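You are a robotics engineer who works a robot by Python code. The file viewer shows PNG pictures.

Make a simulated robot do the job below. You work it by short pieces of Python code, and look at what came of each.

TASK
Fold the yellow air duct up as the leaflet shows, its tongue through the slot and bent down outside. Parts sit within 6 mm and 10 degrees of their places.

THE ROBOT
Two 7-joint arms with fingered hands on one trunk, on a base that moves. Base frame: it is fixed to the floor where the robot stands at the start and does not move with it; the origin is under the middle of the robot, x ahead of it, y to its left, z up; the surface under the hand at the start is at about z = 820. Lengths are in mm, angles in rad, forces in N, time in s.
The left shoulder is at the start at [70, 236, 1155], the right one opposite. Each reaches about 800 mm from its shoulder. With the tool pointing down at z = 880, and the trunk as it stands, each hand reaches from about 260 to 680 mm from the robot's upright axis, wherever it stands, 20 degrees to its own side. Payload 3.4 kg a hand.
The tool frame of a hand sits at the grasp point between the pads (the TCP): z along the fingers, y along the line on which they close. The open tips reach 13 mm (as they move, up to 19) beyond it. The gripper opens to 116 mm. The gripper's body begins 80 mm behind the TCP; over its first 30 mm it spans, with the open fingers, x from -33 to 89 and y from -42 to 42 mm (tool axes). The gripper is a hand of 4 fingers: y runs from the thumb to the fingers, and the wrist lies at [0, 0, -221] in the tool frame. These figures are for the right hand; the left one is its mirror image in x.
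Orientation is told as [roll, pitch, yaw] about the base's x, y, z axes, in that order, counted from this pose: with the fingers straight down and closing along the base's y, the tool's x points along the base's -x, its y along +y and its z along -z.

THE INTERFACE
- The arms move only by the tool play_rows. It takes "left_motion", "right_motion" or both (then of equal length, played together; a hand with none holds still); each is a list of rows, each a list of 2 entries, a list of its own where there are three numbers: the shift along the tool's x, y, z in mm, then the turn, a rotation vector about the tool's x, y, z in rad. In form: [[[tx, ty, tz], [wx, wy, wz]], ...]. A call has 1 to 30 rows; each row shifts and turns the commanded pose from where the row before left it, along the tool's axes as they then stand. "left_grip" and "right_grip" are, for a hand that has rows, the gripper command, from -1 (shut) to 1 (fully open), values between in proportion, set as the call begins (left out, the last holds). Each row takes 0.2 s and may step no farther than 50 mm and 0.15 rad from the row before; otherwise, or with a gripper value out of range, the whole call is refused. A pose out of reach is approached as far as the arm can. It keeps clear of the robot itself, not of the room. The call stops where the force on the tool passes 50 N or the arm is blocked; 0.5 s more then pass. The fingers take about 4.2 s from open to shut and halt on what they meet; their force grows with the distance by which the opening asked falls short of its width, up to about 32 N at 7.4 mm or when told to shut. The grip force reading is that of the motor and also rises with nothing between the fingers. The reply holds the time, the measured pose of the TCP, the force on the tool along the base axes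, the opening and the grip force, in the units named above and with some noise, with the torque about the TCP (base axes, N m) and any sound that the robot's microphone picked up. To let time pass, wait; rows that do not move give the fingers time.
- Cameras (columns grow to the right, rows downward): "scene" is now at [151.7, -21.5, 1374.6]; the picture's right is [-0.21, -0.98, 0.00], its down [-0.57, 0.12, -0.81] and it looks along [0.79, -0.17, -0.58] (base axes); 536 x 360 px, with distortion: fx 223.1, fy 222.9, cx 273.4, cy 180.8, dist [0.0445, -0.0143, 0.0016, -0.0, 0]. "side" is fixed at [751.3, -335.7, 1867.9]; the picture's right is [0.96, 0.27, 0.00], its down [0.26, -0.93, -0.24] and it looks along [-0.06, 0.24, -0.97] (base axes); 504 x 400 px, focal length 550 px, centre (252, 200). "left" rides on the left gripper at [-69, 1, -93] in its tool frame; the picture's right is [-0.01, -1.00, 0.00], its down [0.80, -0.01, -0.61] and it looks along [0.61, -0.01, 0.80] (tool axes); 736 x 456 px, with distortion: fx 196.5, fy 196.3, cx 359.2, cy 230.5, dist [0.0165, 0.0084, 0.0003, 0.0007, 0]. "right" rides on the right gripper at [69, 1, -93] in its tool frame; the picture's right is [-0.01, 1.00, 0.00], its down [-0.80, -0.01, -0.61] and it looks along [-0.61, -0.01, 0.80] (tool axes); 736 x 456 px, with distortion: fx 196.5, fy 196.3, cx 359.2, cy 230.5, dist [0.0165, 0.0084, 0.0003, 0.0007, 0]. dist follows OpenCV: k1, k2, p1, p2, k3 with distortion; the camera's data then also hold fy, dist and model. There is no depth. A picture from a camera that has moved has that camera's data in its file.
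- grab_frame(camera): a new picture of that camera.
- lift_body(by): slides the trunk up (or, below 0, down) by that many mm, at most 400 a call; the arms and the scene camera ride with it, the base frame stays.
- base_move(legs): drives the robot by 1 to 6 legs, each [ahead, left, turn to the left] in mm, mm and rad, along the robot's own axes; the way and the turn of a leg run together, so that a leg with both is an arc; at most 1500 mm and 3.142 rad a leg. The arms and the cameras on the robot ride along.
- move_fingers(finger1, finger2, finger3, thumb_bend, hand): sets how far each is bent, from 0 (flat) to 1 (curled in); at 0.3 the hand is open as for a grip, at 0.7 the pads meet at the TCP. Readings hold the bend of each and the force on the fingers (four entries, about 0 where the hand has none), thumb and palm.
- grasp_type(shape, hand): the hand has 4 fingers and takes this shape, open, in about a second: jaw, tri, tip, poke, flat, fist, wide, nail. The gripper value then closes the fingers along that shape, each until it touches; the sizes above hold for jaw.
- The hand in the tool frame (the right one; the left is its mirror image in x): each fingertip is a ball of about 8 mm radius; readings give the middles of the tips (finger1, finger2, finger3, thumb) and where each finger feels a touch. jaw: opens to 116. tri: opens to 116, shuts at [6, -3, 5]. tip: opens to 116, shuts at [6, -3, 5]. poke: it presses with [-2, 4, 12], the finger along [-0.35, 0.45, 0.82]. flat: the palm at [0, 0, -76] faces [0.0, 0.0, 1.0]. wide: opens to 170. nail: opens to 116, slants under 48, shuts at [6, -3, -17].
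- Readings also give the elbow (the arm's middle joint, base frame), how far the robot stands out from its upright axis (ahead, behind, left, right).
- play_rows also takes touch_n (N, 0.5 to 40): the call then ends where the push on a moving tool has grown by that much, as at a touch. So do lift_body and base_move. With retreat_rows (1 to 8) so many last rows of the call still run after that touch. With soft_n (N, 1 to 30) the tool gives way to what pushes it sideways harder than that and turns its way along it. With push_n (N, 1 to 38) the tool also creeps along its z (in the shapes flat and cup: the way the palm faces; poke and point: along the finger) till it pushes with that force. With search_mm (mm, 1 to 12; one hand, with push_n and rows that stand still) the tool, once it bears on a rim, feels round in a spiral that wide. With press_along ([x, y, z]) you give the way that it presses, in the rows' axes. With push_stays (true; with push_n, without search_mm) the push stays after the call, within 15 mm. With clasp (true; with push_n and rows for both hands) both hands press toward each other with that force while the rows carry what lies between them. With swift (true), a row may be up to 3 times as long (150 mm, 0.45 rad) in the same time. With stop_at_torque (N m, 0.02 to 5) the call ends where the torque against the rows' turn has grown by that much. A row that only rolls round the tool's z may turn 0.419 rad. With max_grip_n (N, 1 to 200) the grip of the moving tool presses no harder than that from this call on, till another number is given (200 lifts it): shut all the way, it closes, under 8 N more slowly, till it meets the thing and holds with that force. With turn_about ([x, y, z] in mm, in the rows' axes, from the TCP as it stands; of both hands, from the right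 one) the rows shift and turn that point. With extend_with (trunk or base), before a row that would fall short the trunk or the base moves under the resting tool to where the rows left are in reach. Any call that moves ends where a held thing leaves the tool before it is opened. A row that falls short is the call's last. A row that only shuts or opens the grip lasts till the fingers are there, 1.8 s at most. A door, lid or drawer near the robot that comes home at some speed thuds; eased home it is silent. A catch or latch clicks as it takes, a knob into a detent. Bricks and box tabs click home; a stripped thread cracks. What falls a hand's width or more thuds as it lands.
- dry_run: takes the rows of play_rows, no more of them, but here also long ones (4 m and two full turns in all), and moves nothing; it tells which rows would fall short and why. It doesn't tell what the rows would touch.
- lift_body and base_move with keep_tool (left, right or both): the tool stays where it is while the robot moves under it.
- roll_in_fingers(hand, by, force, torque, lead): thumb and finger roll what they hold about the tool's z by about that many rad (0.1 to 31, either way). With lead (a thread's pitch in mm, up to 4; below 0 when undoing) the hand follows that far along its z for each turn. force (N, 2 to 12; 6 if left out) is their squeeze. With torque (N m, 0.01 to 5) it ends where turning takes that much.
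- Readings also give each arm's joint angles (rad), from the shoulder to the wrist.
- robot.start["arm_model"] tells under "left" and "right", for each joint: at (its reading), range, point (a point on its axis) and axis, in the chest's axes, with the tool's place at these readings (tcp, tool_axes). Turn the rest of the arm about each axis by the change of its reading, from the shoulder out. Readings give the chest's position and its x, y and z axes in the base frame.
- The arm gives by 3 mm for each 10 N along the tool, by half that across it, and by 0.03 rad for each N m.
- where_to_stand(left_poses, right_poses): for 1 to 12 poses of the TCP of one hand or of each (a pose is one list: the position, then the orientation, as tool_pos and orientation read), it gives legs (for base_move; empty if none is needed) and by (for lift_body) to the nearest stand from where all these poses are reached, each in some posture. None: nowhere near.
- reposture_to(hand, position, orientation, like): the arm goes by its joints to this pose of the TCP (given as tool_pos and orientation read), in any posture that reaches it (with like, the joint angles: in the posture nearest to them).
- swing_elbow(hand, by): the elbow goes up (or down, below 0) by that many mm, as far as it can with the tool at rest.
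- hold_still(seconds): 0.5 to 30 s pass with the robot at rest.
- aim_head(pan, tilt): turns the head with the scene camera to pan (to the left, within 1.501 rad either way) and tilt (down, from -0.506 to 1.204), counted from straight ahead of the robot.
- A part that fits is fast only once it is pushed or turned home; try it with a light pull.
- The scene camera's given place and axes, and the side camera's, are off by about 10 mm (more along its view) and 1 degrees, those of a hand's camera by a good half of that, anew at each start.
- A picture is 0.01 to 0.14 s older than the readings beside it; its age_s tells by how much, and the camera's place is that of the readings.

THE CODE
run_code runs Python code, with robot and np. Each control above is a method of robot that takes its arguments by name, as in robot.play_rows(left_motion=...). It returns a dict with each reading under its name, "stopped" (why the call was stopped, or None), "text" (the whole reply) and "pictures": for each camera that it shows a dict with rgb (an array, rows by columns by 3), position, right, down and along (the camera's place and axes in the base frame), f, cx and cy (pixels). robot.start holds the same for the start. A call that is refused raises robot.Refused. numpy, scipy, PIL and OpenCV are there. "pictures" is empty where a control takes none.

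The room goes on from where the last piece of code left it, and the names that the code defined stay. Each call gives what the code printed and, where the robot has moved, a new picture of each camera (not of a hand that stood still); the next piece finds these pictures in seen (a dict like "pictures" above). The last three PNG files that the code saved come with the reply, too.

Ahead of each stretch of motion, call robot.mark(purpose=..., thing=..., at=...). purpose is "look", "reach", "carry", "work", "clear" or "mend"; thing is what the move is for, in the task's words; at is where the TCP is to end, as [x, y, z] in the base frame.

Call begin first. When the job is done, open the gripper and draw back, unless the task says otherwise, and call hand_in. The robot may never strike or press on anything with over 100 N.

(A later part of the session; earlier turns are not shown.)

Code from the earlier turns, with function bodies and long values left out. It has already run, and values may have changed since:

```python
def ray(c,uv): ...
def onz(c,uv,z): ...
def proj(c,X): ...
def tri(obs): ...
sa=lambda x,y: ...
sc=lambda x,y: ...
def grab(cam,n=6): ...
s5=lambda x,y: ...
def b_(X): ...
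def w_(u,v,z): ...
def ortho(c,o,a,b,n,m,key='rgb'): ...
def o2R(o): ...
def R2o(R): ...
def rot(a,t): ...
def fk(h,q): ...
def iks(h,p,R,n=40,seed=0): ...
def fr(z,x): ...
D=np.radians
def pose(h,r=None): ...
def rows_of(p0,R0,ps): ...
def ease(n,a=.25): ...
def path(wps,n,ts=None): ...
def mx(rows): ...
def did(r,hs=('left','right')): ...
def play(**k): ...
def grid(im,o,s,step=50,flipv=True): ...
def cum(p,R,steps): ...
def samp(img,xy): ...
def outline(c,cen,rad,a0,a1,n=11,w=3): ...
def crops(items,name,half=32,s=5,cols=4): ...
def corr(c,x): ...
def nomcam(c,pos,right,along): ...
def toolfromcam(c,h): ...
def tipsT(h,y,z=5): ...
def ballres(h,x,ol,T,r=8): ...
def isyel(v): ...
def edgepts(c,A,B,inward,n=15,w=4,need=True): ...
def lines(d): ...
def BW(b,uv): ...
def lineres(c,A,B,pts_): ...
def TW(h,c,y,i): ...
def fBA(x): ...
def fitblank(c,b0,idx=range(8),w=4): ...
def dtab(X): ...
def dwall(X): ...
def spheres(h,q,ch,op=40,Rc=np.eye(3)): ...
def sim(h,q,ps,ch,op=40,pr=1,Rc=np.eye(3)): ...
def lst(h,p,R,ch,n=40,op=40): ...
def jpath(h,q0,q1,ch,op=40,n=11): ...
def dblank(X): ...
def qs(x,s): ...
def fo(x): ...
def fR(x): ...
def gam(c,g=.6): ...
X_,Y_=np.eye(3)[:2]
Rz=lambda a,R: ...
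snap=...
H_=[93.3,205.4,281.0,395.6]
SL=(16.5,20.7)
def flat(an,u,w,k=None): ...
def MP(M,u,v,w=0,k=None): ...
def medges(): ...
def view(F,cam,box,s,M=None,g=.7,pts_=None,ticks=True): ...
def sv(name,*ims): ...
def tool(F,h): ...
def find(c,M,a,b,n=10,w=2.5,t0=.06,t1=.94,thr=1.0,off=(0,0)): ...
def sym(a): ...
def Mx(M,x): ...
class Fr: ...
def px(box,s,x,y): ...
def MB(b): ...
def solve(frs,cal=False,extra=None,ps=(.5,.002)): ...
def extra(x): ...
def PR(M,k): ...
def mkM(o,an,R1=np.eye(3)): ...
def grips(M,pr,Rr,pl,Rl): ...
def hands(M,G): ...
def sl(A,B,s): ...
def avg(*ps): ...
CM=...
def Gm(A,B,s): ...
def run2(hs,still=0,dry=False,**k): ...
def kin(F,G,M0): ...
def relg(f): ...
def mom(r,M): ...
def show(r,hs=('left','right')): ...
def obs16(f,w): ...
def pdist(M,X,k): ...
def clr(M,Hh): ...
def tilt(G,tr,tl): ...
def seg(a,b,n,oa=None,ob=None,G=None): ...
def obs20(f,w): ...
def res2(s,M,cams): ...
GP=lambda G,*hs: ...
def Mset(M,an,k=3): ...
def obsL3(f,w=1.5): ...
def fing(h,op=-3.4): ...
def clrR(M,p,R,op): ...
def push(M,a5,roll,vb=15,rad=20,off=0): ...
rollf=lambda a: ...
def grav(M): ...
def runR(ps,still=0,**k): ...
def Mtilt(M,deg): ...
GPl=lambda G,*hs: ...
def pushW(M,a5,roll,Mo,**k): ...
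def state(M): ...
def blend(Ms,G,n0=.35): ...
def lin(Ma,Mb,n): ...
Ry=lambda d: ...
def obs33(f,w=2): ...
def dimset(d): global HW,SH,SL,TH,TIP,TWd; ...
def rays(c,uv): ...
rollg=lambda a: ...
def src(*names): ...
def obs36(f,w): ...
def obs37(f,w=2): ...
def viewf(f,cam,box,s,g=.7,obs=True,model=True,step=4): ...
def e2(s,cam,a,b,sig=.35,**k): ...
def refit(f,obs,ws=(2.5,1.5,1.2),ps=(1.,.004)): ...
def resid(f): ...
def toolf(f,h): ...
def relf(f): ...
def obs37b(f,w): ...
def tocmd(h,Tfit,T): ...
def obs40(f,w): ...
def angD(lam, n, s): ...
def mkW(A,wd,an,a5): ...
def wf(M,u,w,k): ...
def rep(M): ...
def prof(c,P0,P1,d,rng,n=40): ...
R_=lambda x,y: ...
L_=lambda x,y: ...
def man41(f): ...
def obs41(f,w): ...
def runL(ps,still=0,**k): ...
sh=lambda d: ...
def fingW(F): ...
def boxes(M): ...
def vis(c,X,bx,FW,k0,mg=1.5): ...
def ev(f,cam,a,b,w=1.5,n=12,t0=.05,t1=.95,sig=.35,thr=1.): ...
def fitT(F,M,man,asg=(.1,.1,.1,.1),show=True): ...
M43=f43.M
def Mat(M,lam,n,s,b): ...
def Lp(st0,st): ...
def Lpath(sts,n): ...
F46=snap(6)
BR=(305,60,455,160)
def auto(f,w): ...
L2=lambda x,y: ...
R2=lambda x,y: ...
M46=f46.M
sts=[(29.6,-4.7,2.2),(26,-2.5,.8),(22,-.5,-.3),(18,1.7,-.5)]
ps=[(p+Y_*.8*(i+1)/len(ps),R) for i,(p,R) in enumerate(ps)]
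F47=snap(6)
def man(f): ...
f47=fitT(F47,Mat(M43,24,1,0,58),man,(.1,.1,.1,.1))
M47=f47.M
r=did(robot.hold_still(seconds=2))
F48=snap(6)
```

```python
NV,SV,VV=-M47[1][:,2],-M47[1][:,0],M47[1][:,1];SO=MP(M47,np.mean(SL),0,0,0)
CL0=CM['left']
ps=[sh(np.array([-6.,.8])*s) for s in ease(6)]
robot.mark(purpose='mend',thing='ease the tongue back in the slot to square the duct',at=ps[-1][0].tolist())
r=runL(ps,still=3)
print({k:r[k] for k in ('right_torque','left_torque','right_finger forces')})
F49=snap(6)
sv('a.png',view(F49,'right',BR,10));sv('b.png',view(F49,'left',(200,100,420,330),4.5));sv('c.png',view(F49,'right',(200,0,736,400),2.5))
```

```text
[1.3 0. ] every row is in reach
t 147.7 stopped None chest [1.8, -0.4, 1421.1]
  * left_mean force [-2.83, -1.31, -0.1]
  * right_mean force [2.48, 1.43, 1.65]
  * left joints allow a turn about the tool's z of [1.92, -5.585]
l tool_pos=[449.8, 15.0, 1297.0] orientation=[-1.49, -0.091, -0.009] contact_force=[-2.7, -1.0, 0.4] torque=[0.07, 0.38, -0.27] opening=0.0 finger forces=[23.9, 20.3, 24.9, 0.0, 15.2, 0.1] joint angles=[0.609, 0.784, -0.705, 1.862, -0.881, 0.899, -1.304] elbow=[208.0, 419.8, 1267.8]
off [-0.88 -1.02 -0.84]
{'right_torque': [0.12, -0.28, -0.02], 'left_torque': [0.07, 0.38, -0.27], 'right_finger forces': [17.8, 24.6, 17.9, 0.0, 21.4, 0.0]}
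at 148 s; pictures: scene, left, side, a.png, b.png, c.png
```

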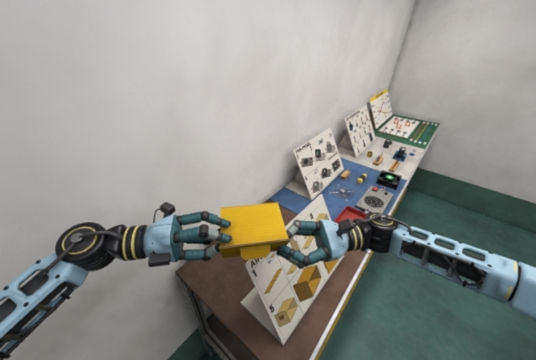

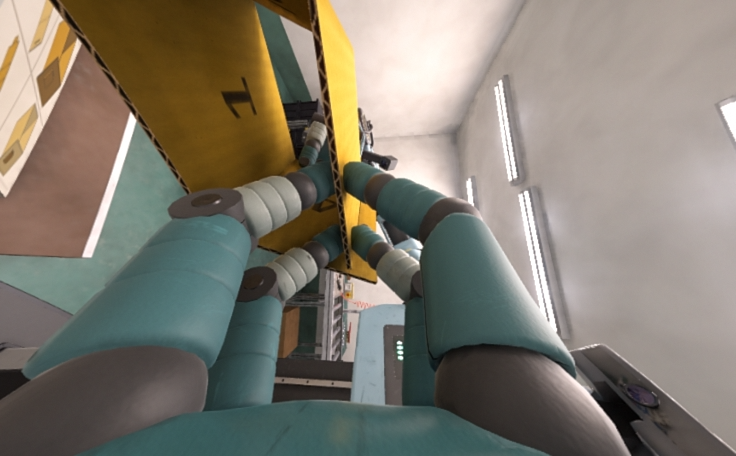

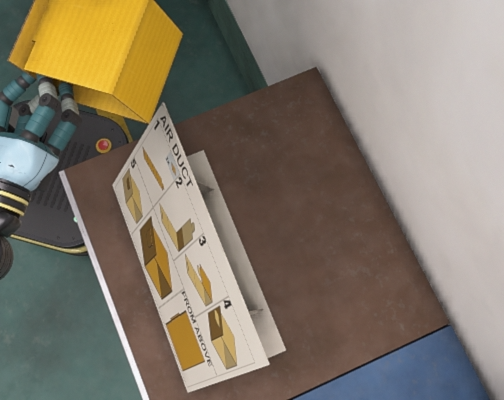

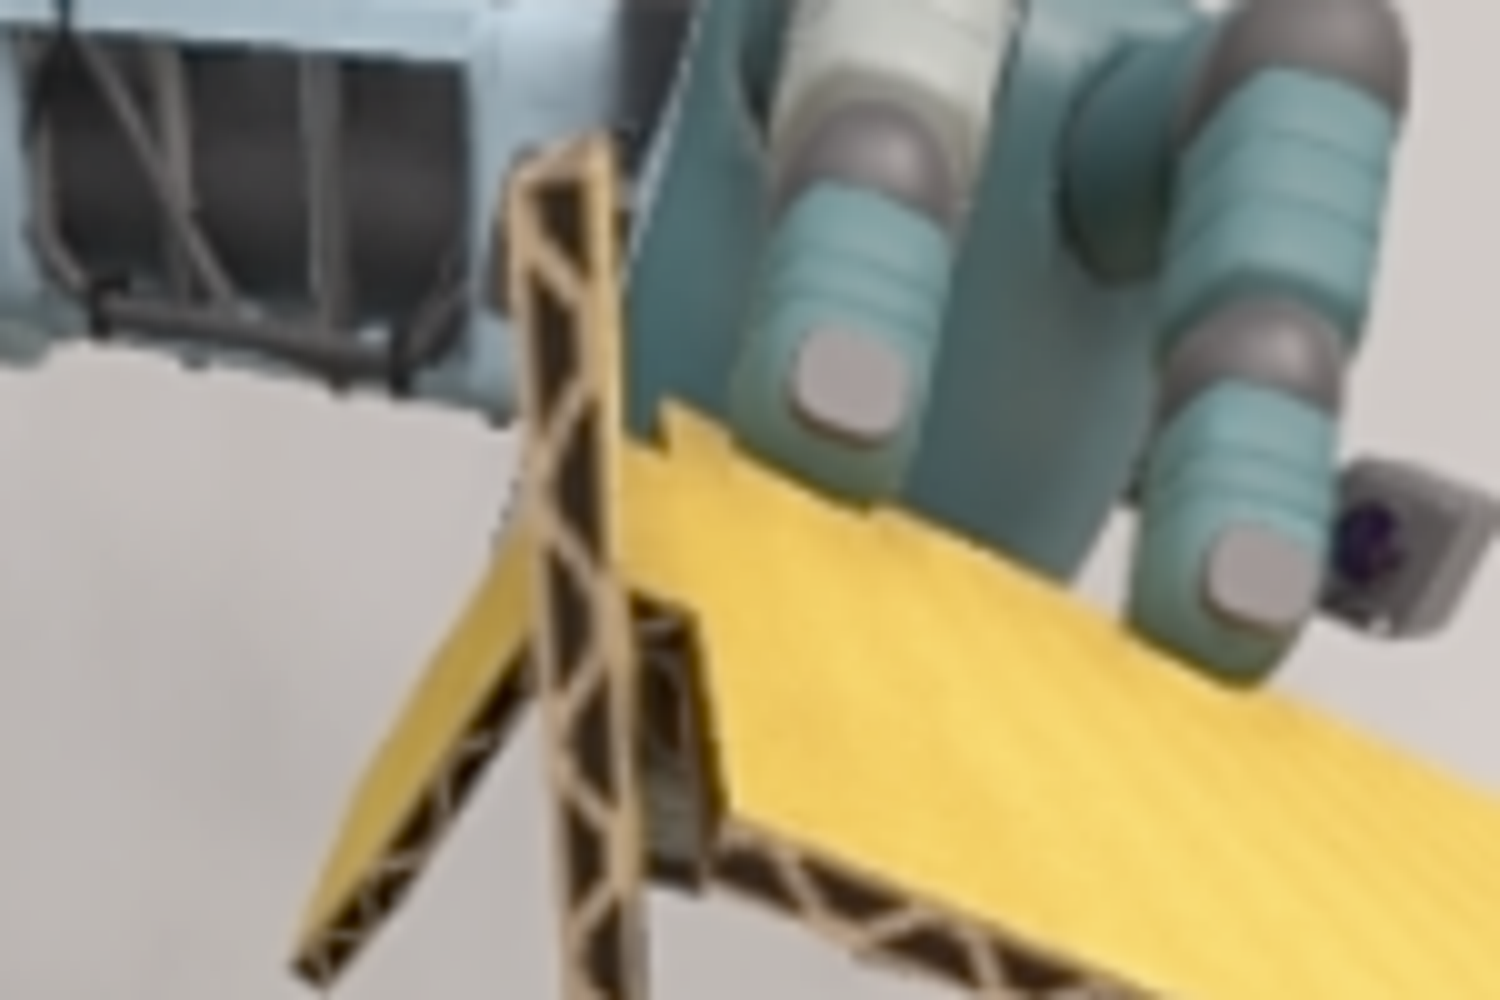

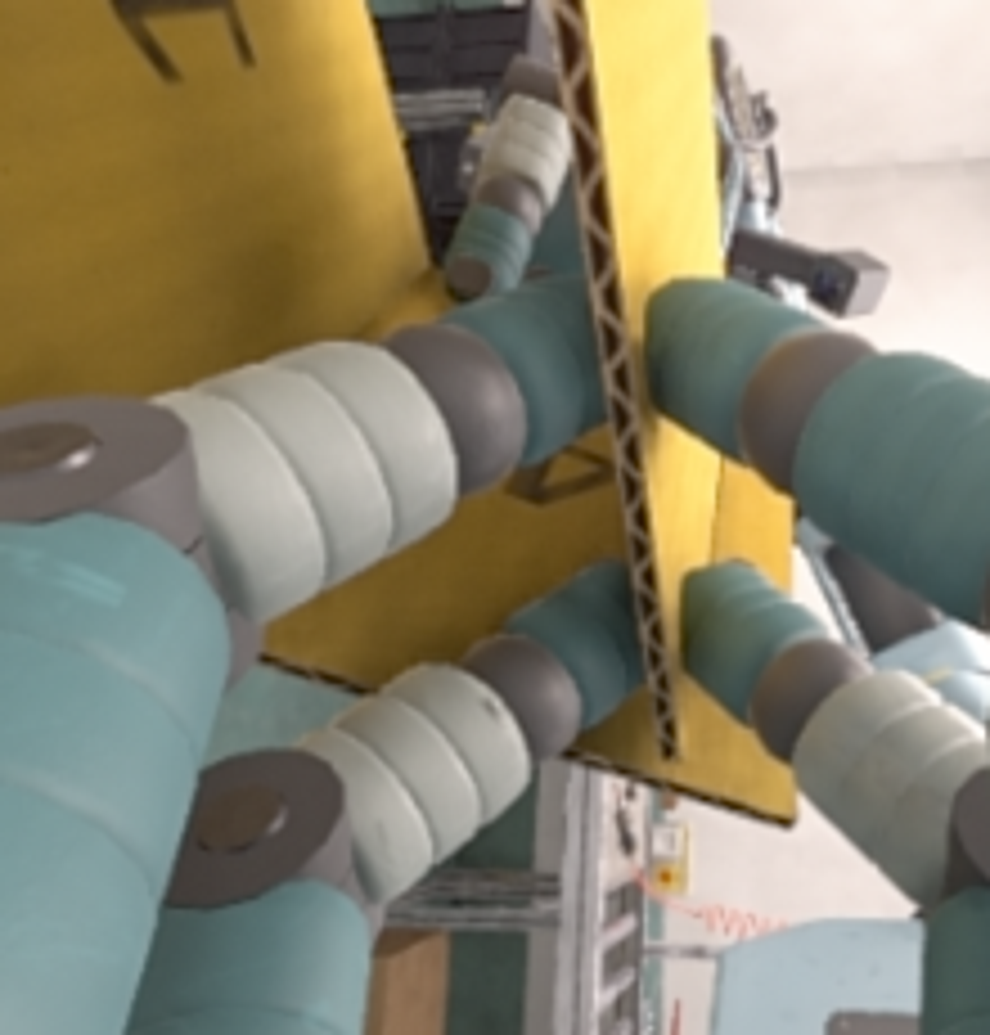

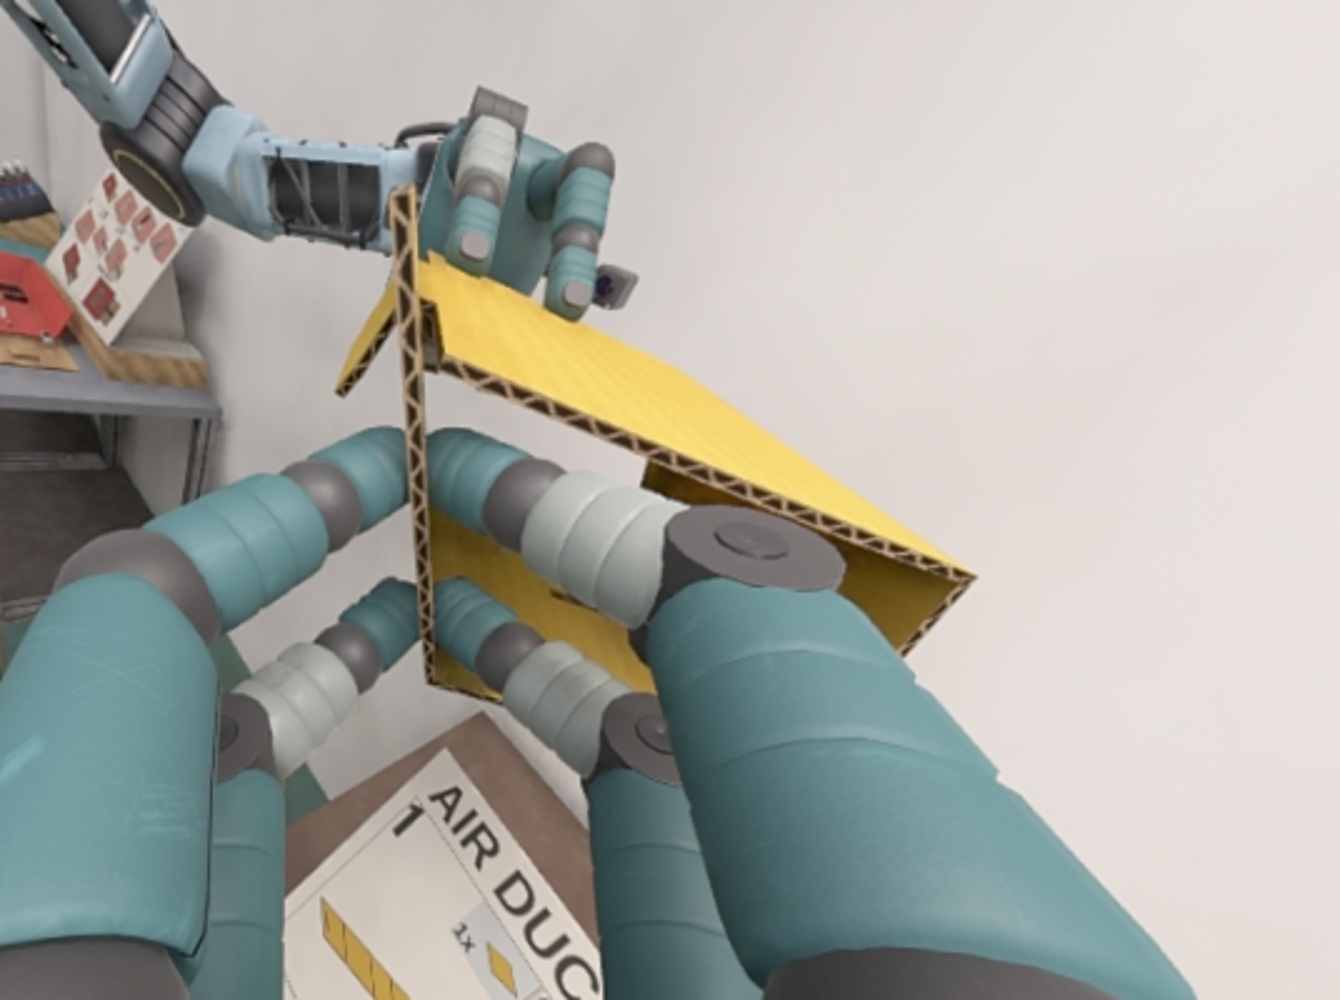

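```python
def man(f):
    f.p('right','(0,-W,t,0)',R_(601,174),.6);f.p('right','(0,-W,-t,0)',R_(503,181));f.p('right','(0,W,t,0)',R_(614,130),.5)
    f.p('right','(SH,-W,-t,3)',R_(731,803));f.p('right','(SH,-W,t,3)',R_(697,880));f.p('right','(SH,-T,-t,3)',R_(697,612));f.p('right','(SH,W,-t,3)',R_(668,395),.5)
    f.p('left','(SH,W,0,3)',L2(668,758),.6);f.p('left','(0,W,t,0)',L2(796,821),.6);f.p('left','(H1,-W,t,0)',L2(433,266),.6)
    f.p('right','(TIP,-20.5,-t,4)',R_(289,963),.5)
    f.p('right','(H1,-W,0,0)',R2(431,683),.7);f.p('right','(H3,-W,0,3)',R2(970,577),.7);f.p('right','(H2,W,t,1)',R2(642,486),1)
f49=fitT(F49,M47,man,(.1,.1,.1,.1));M49=f49.M
mom(r,M49)
sv('b.png',viewf(f49,'right',(300,50,620,300),4.5))
```

```text
angles [ 63.93 114.91  65.38  73.9 ] med 0.39 {'left': [-0.2, 0.3, -0.9, 1.7, -1.8, -0.1], 'right': [-0.2, 0.4, -0.9, -1.4, 0.7, 1.7]}
angles [ 64.06 114.76  65.39  74.34] med 0.29 {'left': [-0.2, 0.3, -0.2, 2.6, -1.0, -0.0], 'right': [0.1, 0.1, -0.4, -0.9, 2.3, 2.4]}
angles [ 64.04 114.77  65.4   74.33] med 0.25 {'left': [-0.2, 0.3, -0.2, 2.4, -0.8, 0.1], 'right': [0.1, 0.1, -0.4, -0.6, 2.2, 2.3]}
right [ 60.57 -58.87   0.09] [-1.74  3.78 -0.86]
left [77.59 56.1  -1.42] [-3.5  -5.29 -2.03]
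o [ 445.21  -39.76 1227.96] R1 [ 1.31  0.18 -2.04]
lam 25.8 beta 48.5 D [0.49 1.35] tip [ 19.1  -19.72] an [ 64.  114.8  65.4  74.3]
P [ 20.22 -18.73] Q [ 17.98 -20.71]
moments mNm [[180.0, 178.0], [-11.0, 187.0], [210.0, 376.0]] mean [179.  88. 293.] F [-2.66 -1.37 -0.88]
at 148 s; pictures: a.png, b.png
```

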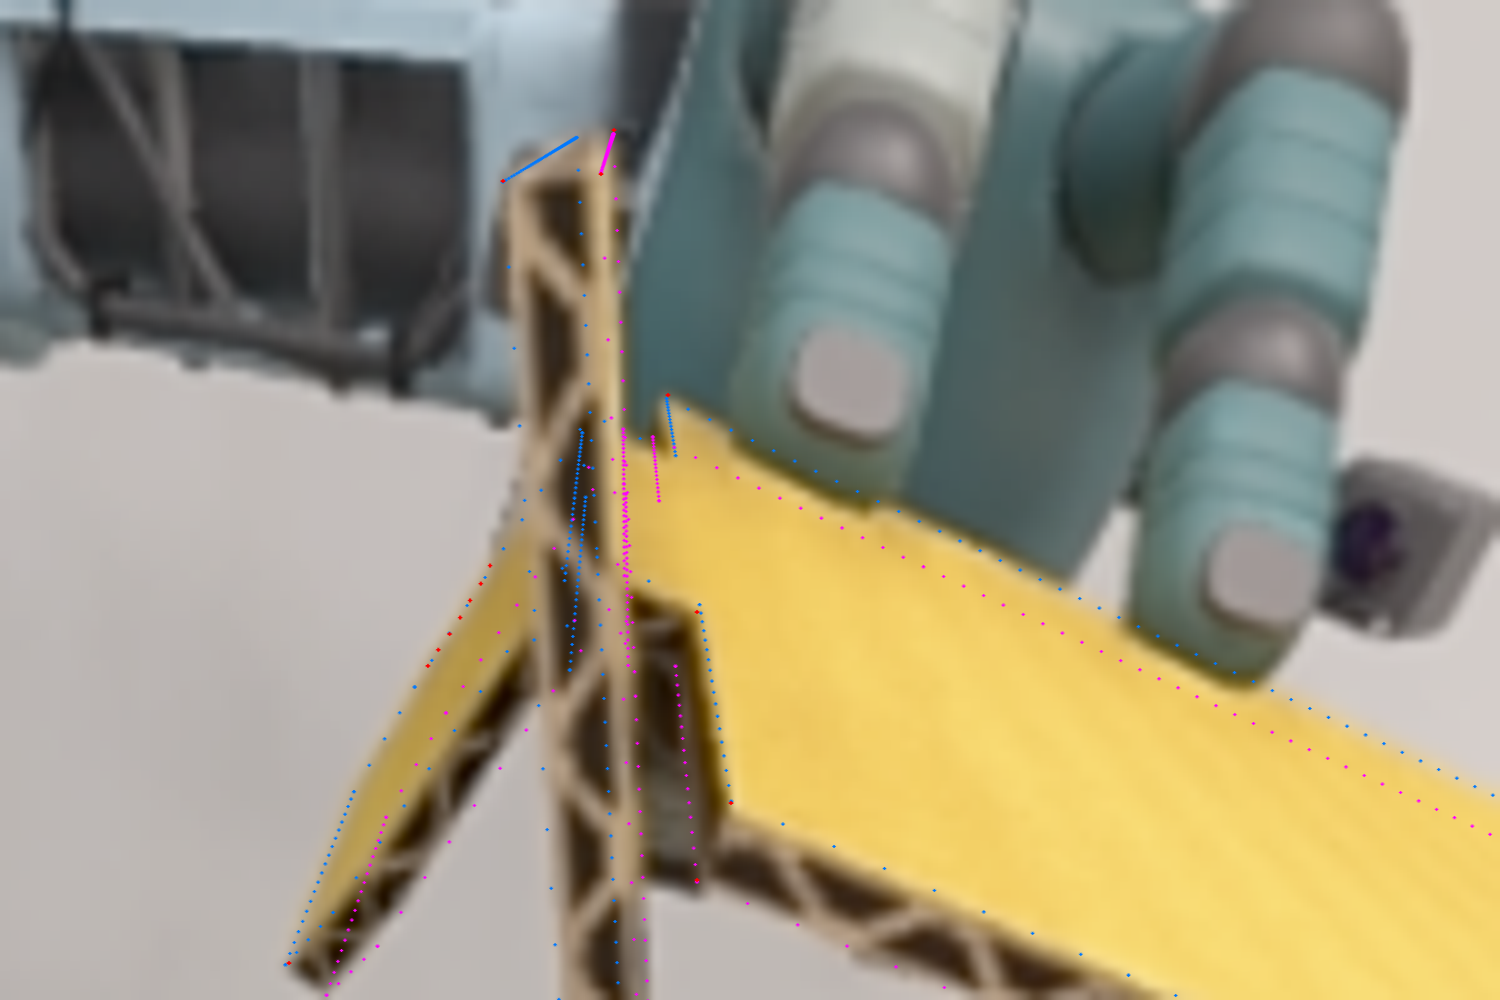

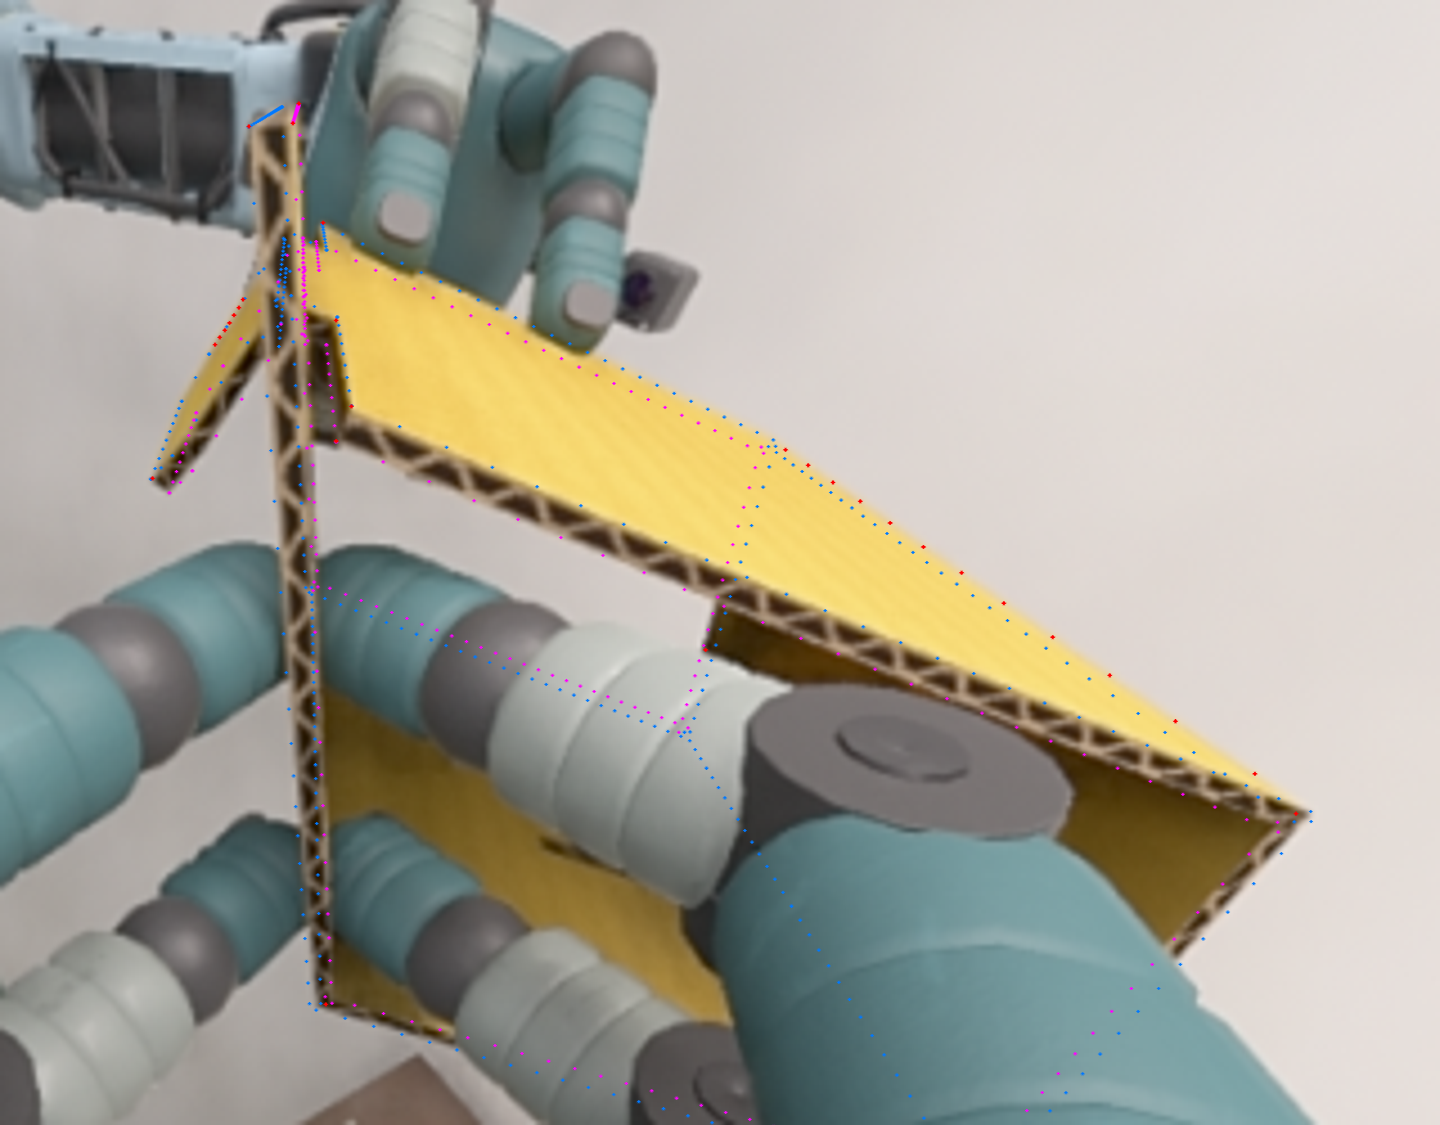

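```python
DD=MP(M49,H_[3],0,0,3);VV=Y_.astype(float)
def Rrot(deg,c=None):
    c=DD if c is None else c;R=rot(VV,D(deg));return (c+R@(CM['right'][0]-c),R@CM['right'][1])
ps=[Rrot(8*s) for s in ease(6)]
print(np.degrees(np.arctan2(ps[-1][1][2,0],ps[-1][1][0,0])))
robot.mark(purpose='mend',thing='square the yellow air duct',at=ps[-1][0].tolist())
r=runR(ps,still=3)
print({k:r[k] for k in ('right_torque','left_torque','left_finger forces','right_fingertips','left_fingertips')})
F50=snap(6)
sv('a.png',view(F50,'right',BR,10));sv('b.png',view(F50,'left',(200,100,420,330),4.5));sv('c.png',view(F50,'right',(200,0,736,400),2.5))
```

```text
104.0394336399421
[1.32 0.03] every row is in reach
t 149.6 stopped None chest [1.8, -0.4, 1421.1]
  * left_mean force [-4.02, -2.85, 0.01]
  * right_mean force [4.16, 2.77, 1.64]
  * right joints allow a turn about the tool's z of [0.524, -6.283]
r tool_pos=[422.3, -98.7, 1254.2] orientation=[1.564, 1.323, -0.018] contact_force=[4.8, 2.5, 1.5] torque=[0.11, -0.29, -0.06] opening=1.6 finger forces=[17.4, 25.3, 17.1, 0.0, 21.4, 0.0] joint angles=[0.682, 1.152, -1.044, 1.847, -0.257, 0.932, 2.646] elbow=[166.6, -477.9, 1324.9]
off [-0.21  0.31  1.15]
{'right_torque': [0.11, -0.29, -0.06], 'left_torque': [-0.03, 0.45, -0.33], 'left_finger forces': [24.1, 17.8, 26.0, 0.0, 13.9, 0.1], 'right_fingertips': [[19.3, 5.0, 2.2], [-19.4, 8.2, 4.2], [-19.3, -5.0, 4.0], [18.9, -6.7, 3.9]], 'left_fingertips': [[-18.3, 8.8, 4.1], [18.0, 5.3, 2.5], [18.3, -7.6, 4.3], [-19.3, -4.1, 4.2]]}
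at 150 s; pictures: scene, right, side, a.png, b.png, c.png
```

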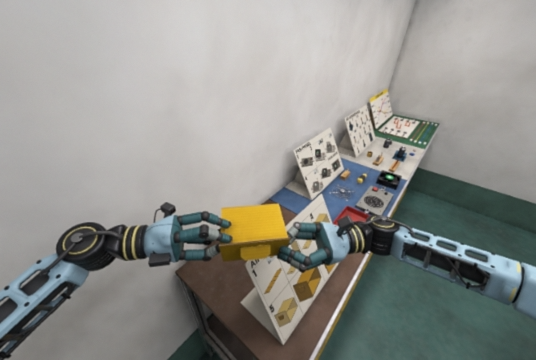

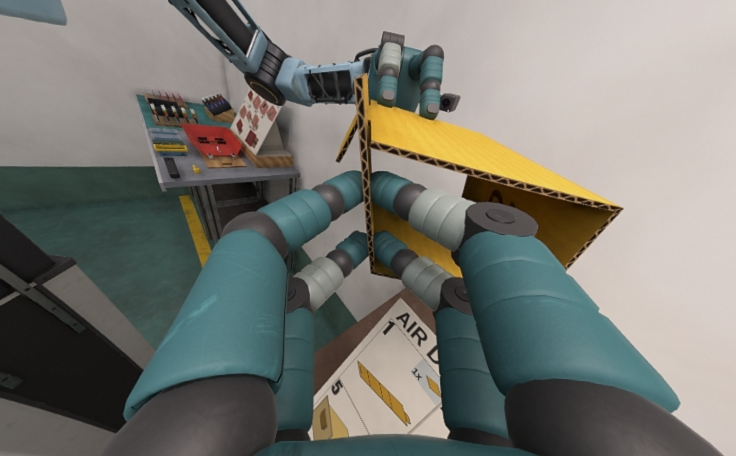

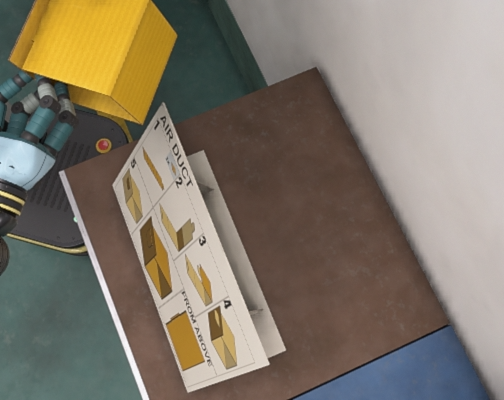

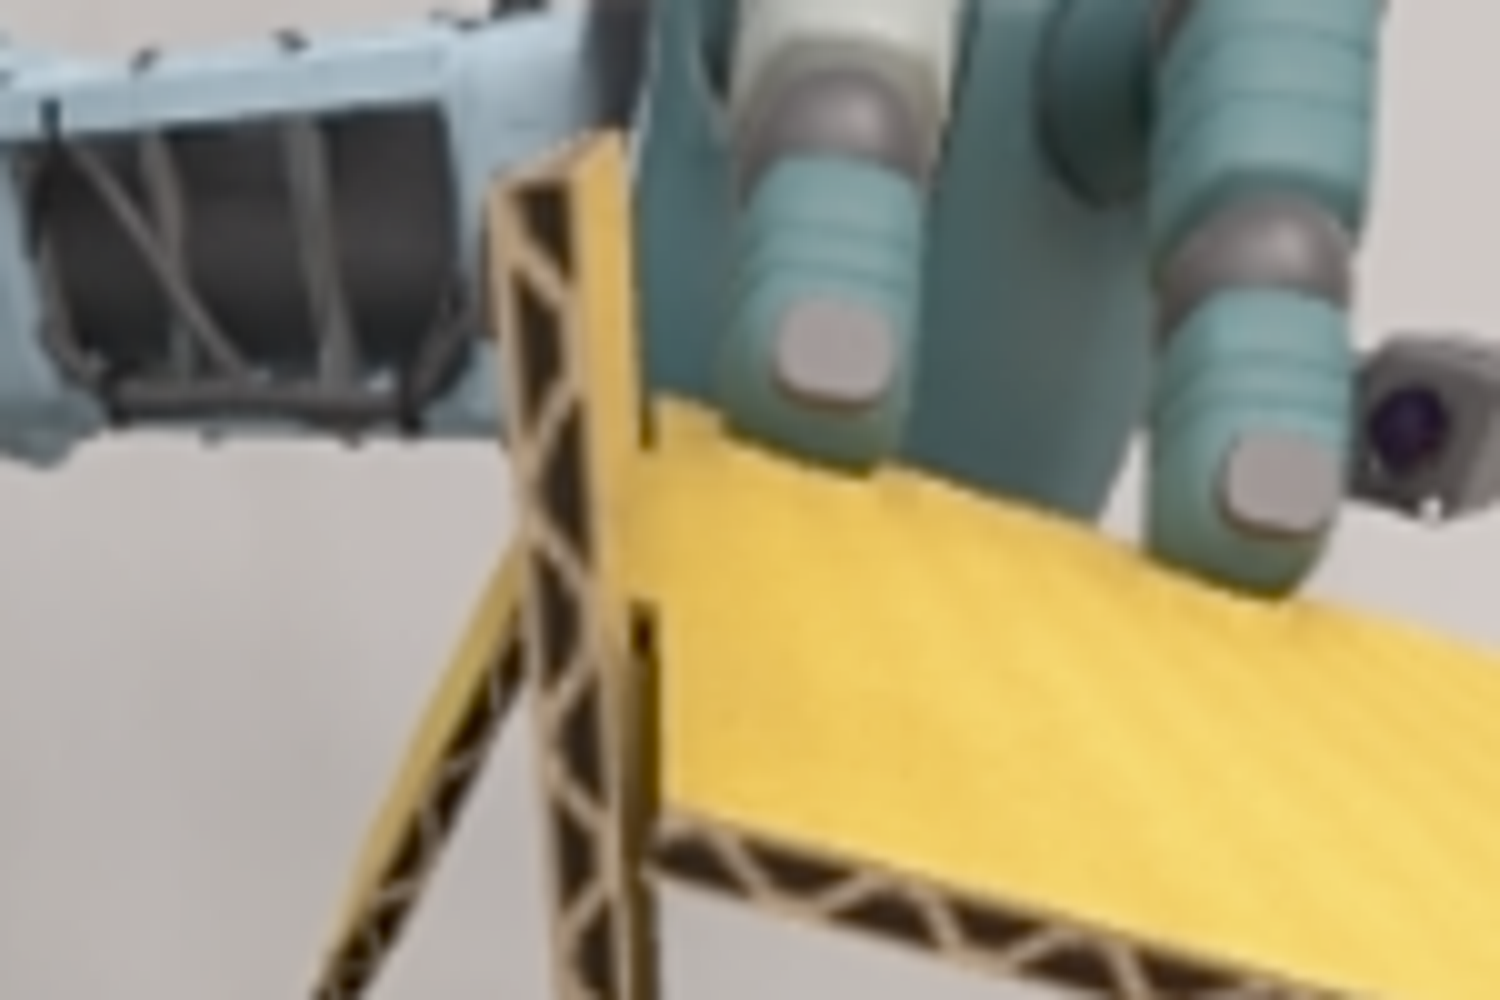

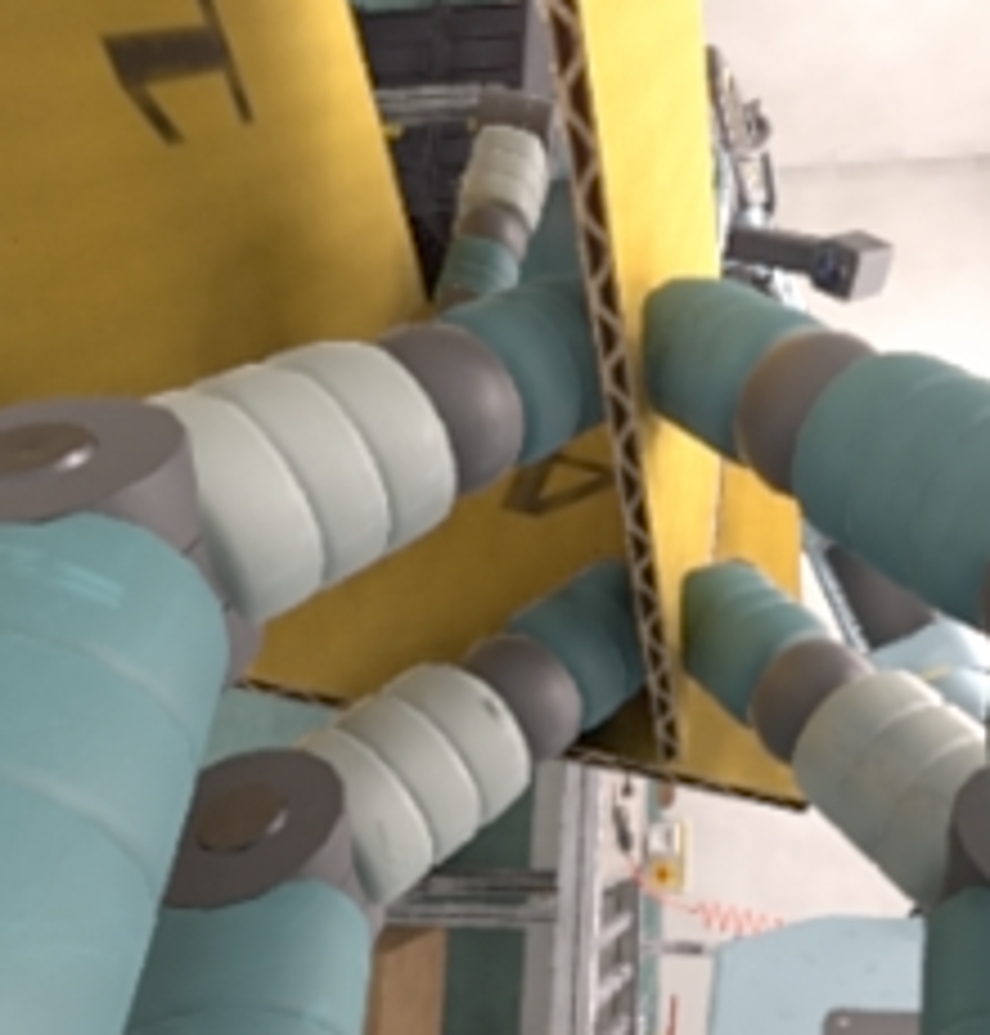

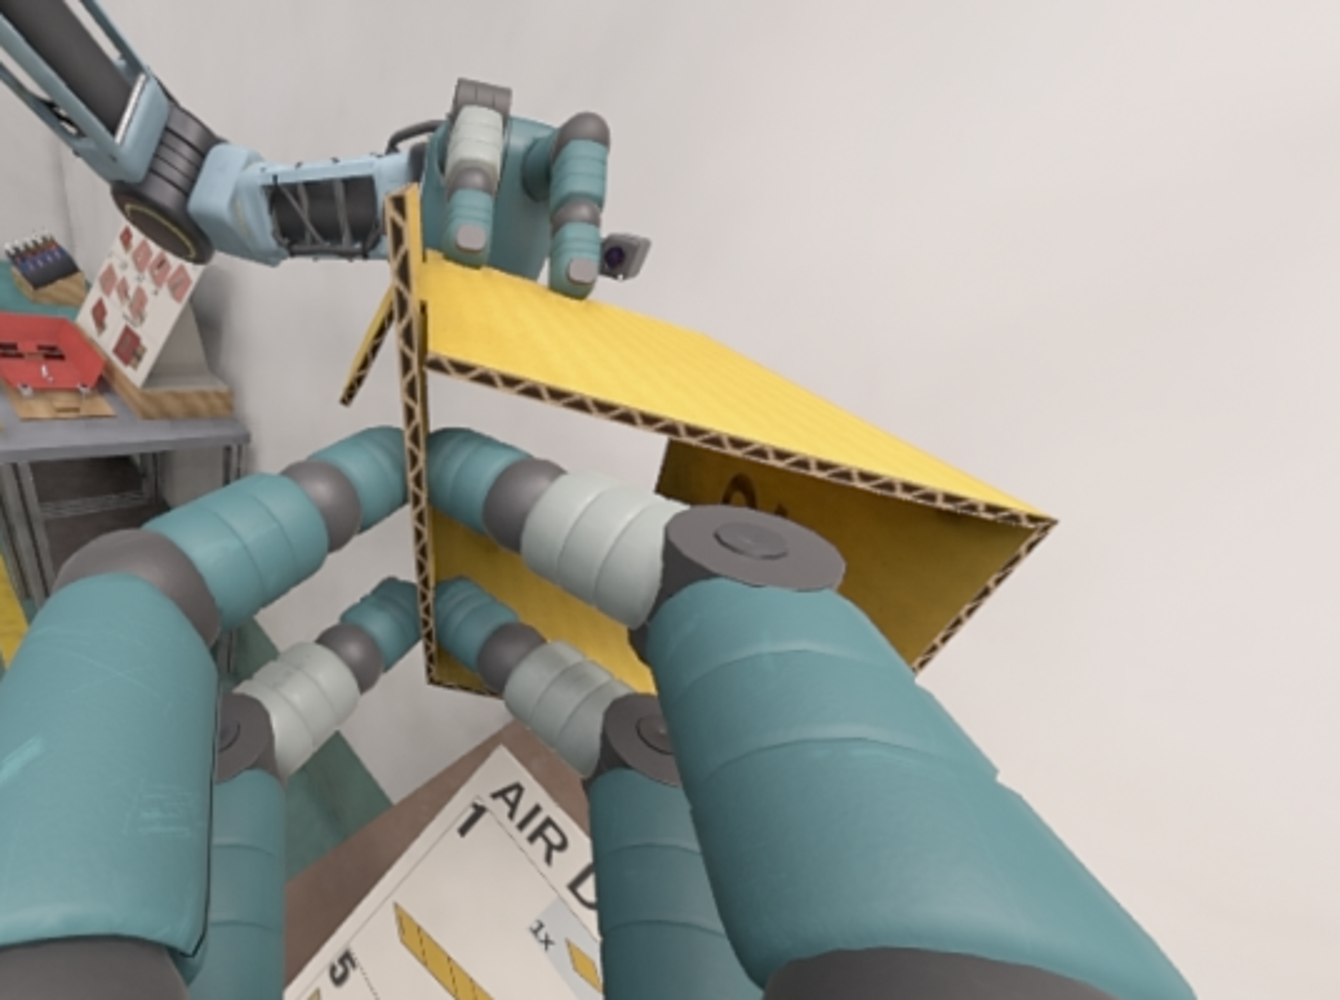

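```python
def man(f):
    f.p('right','(0,-W,t,0)',R_(583,176),.6);f.p('right','(0,-W,-t,0)',R_(486,186));f.p('right','(0,W,t,0)',R_(626,129),.5)
    f.p('right','(SH,-W,-t,3)',R_(664,799));f.p('right','(SH,-W,t,3)',R_(640,878));f.p('right','(SH,-T,-t,3)',R_(659,603));f.p('right','(SH,W,-t,3)',R_(655,394),.5)
    f.p('left','(SH,W,0,3)',L2(668,760),.6);f.p('left','(0,W,t,0)',L2(808,804),.6);f.p('left','(H1,-W,t,0)',L2(428,305),.8)
    f.p('right','(TIP,-20.5,-t,4)',R2(340,401),.6)
    f.p('right','(H1,-W,0,0)',R2(431,683),.7);f.p('right','(H3,-W,0,3)',R2(1050,521),.7);f.p('right','(H2,W,t,1)',R2(655,493),1)
f50=fitT(F50,Mat(Mset(M49,[71,108,72,74],3),18,2,.5,58),man,(.1,.1,.1,.1));M50=f50.M
mom(r,M50)
sv('b.png',viewf(f50,'right',(300,50,640,300),4.4))
```

```text
angles [ 70.85 109.51  70.82  74.32] med 0.18 {'left': [0.5, 0.2, -0.4, 1.4, 0.2, 0.0], 'right': [-0.2, 0.6, -0.0, -2.3, 0.5, 1.3]}
angles [ 70.67 109.71  70.52  74.37] med 0.32 {'left': [0.5, 0.0, 0.7, 2.4, -0.8, 1.7], 'right': [0.4, 0.1, 0.9, -2.3, 0.7, 5.7]}
angles [ 70.66 109.71  70.53  74.24] med 0.29 {'left': [0.6, 0.1, 0.5, 1.7, 0.5, 1.7], 'right': [0.2, 0.2, 0.7, -1.3, 0.6, 3.3]}
right [ 60.52 -58.92   0.03] [-2.43  4.26 -0.92]
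left [77.47 55.97 -1.54] [-3.2  -5.76 -2.7 ]
o [ 436.97  -39.28 1224.37] R1 [ 1.47  0.96 -2.92]
lam 19.1 beta 55.1 D [2.62 1.02] tip [ 18.69 -22.05] an [ 70.7 109.7  70.5  74.2]
P [ 19.92 -21.2 ] Q [ 17.46 -22.91]
moments mNm [[141.0, 152.0], [-51.0, 172.0], [275.0, 442.0]] mean [146.  60. 359.] F [-4.09 -2.81 -0.81]
at 150 s; pictures: a.png, b.png
```

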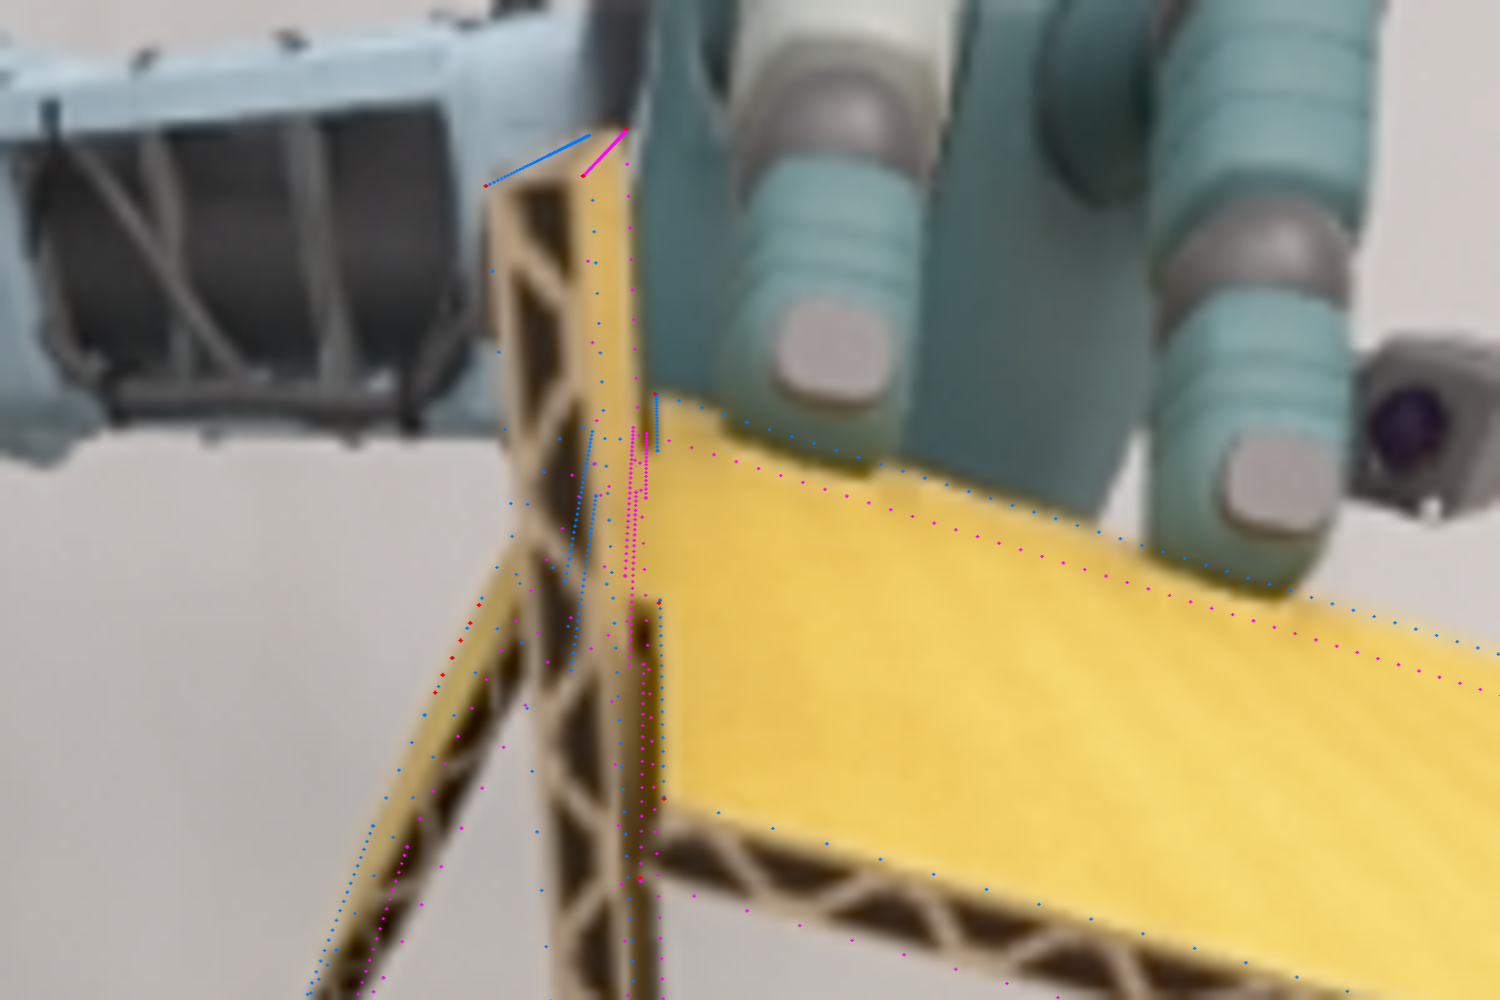

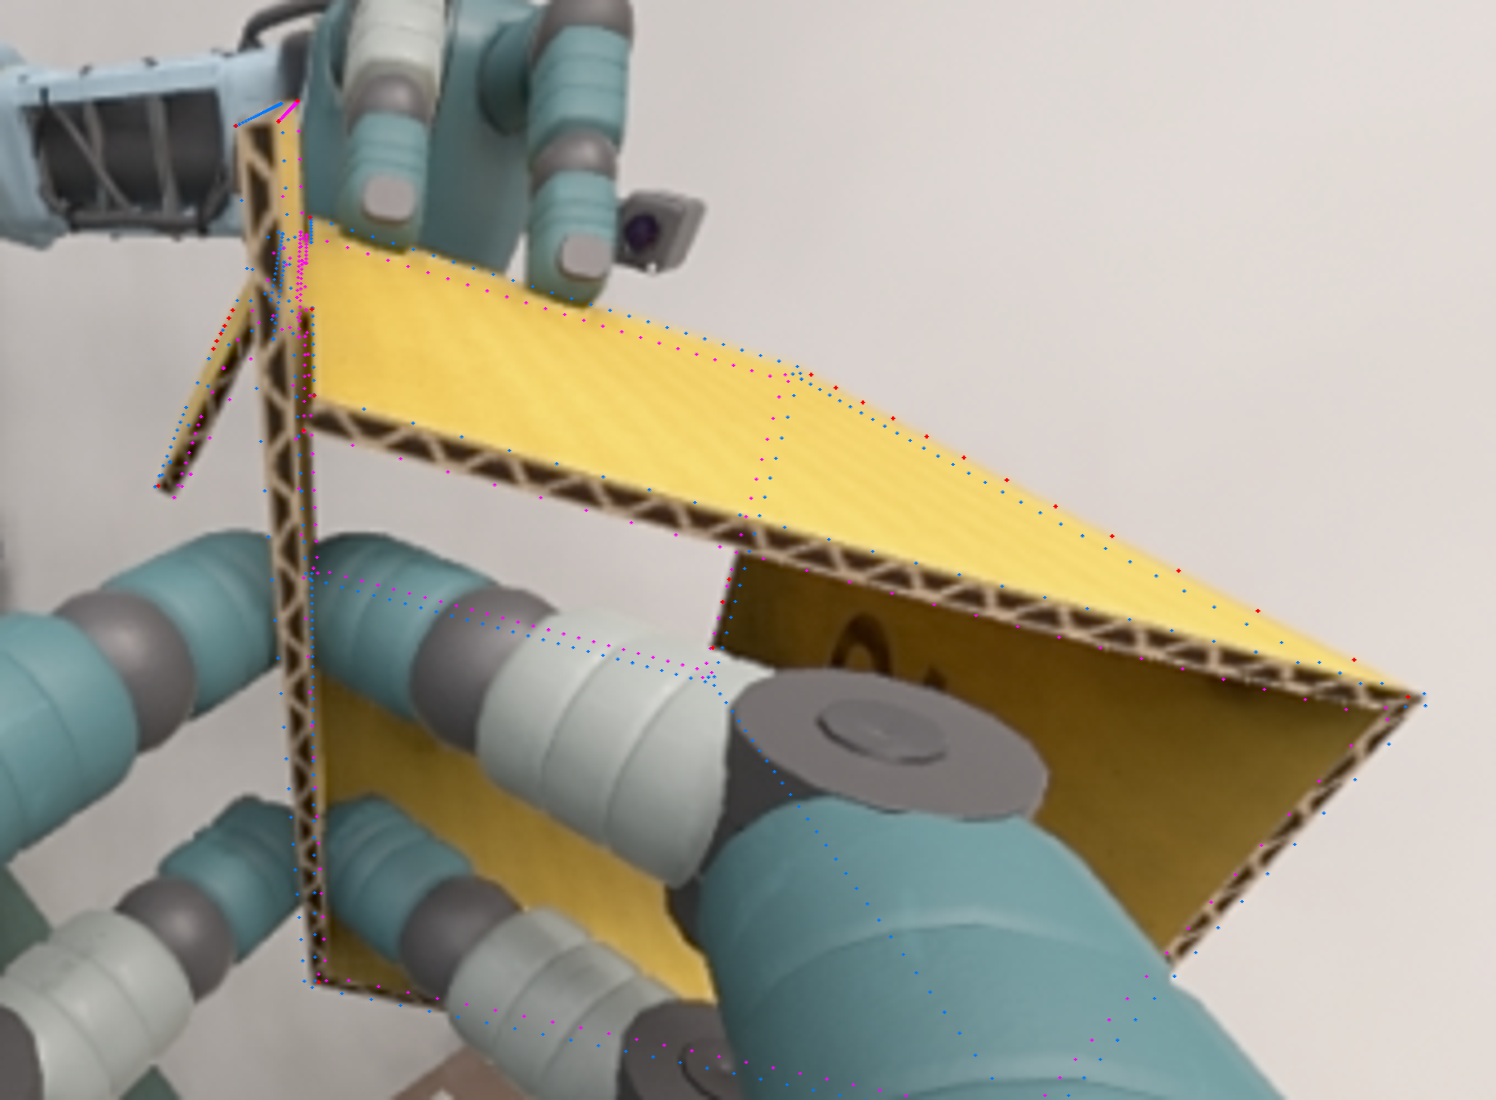

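```python
DD=MP(M50,H_[3],-59,0,3)
ps=[Rrot(18.5*s) for s in ease(11)]
print(np.degrees(np.arctan2(ps[-1][1][2,0],ps[-1][1][0,0])))
robot.mark(purpose='work',thing='square the yellow air duct',at=ps[-1][0].tolist())
r=runR(ps,still=3)
print({k:r[k] for k in ('right_torque','left_torque','left_finger forces','right_fingertips','left_fingertips')})
F51=snap(6);BR=(305,65,455,175)
sv('a.png',view(F51,'right',BR,10));sv('b.png',view(F51,'left',(200,100,420,330),4.5));sv('c.png',view(F51,'right',(200,0,736,400),2.5))
```

```text
85.5394336399421
[1.68 0.04] every row is in reach
t 152.5 stopped None chest [1.8, -0.4, 1421.1]
  * left_mean force [-4.8, -2.68, -0.29]
  * right_mean force [5.04, 2.93, 2.82]
  * right joints allow a turn about the tool's z of [0.175, -6.283]
r tool_pos=[409.8, -97.9, 1251.7] orientation=[-1.544, 1.498, -3.121] contact_force=[5.3, 2.8, 2.3] torque=[0.23, -0.33, -0.1] opening=1.6 finger forces=[17.6, 25.2, 15.9, 0.0, 21.5, 0.1] joint angles=[0.705, 1.194, -1.103, 1.895, -0.211, 0.911, 2.915] elbow=[159.4, -480.3, 1336.3]
off [0.91 1.11 1.26]
{'right_torque': [0.23, -0.33, -0.1], 'left_torque': [0.0, 0.44, -0.41], 'left_finger forces': [24.4, 18.1, 26.3, 0.1, 13.2, 0.0], 'right_fingertips': [[19.3, 5.0, 2.2], [-19.4, 8.2, 4.2], [-19.3, -5.0, 4.0], [18.9, -6.7, 3.9]], 'left_fingertips': [[-18.3, 8.8, 4.1], [18.0, 5.3, 2.5], [18.3, -7.6, 4.3], [-19.3, -4.1, 4.2]]}
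at 153 s; pictures: scene, right, side, a.png, b.png, c.png
```

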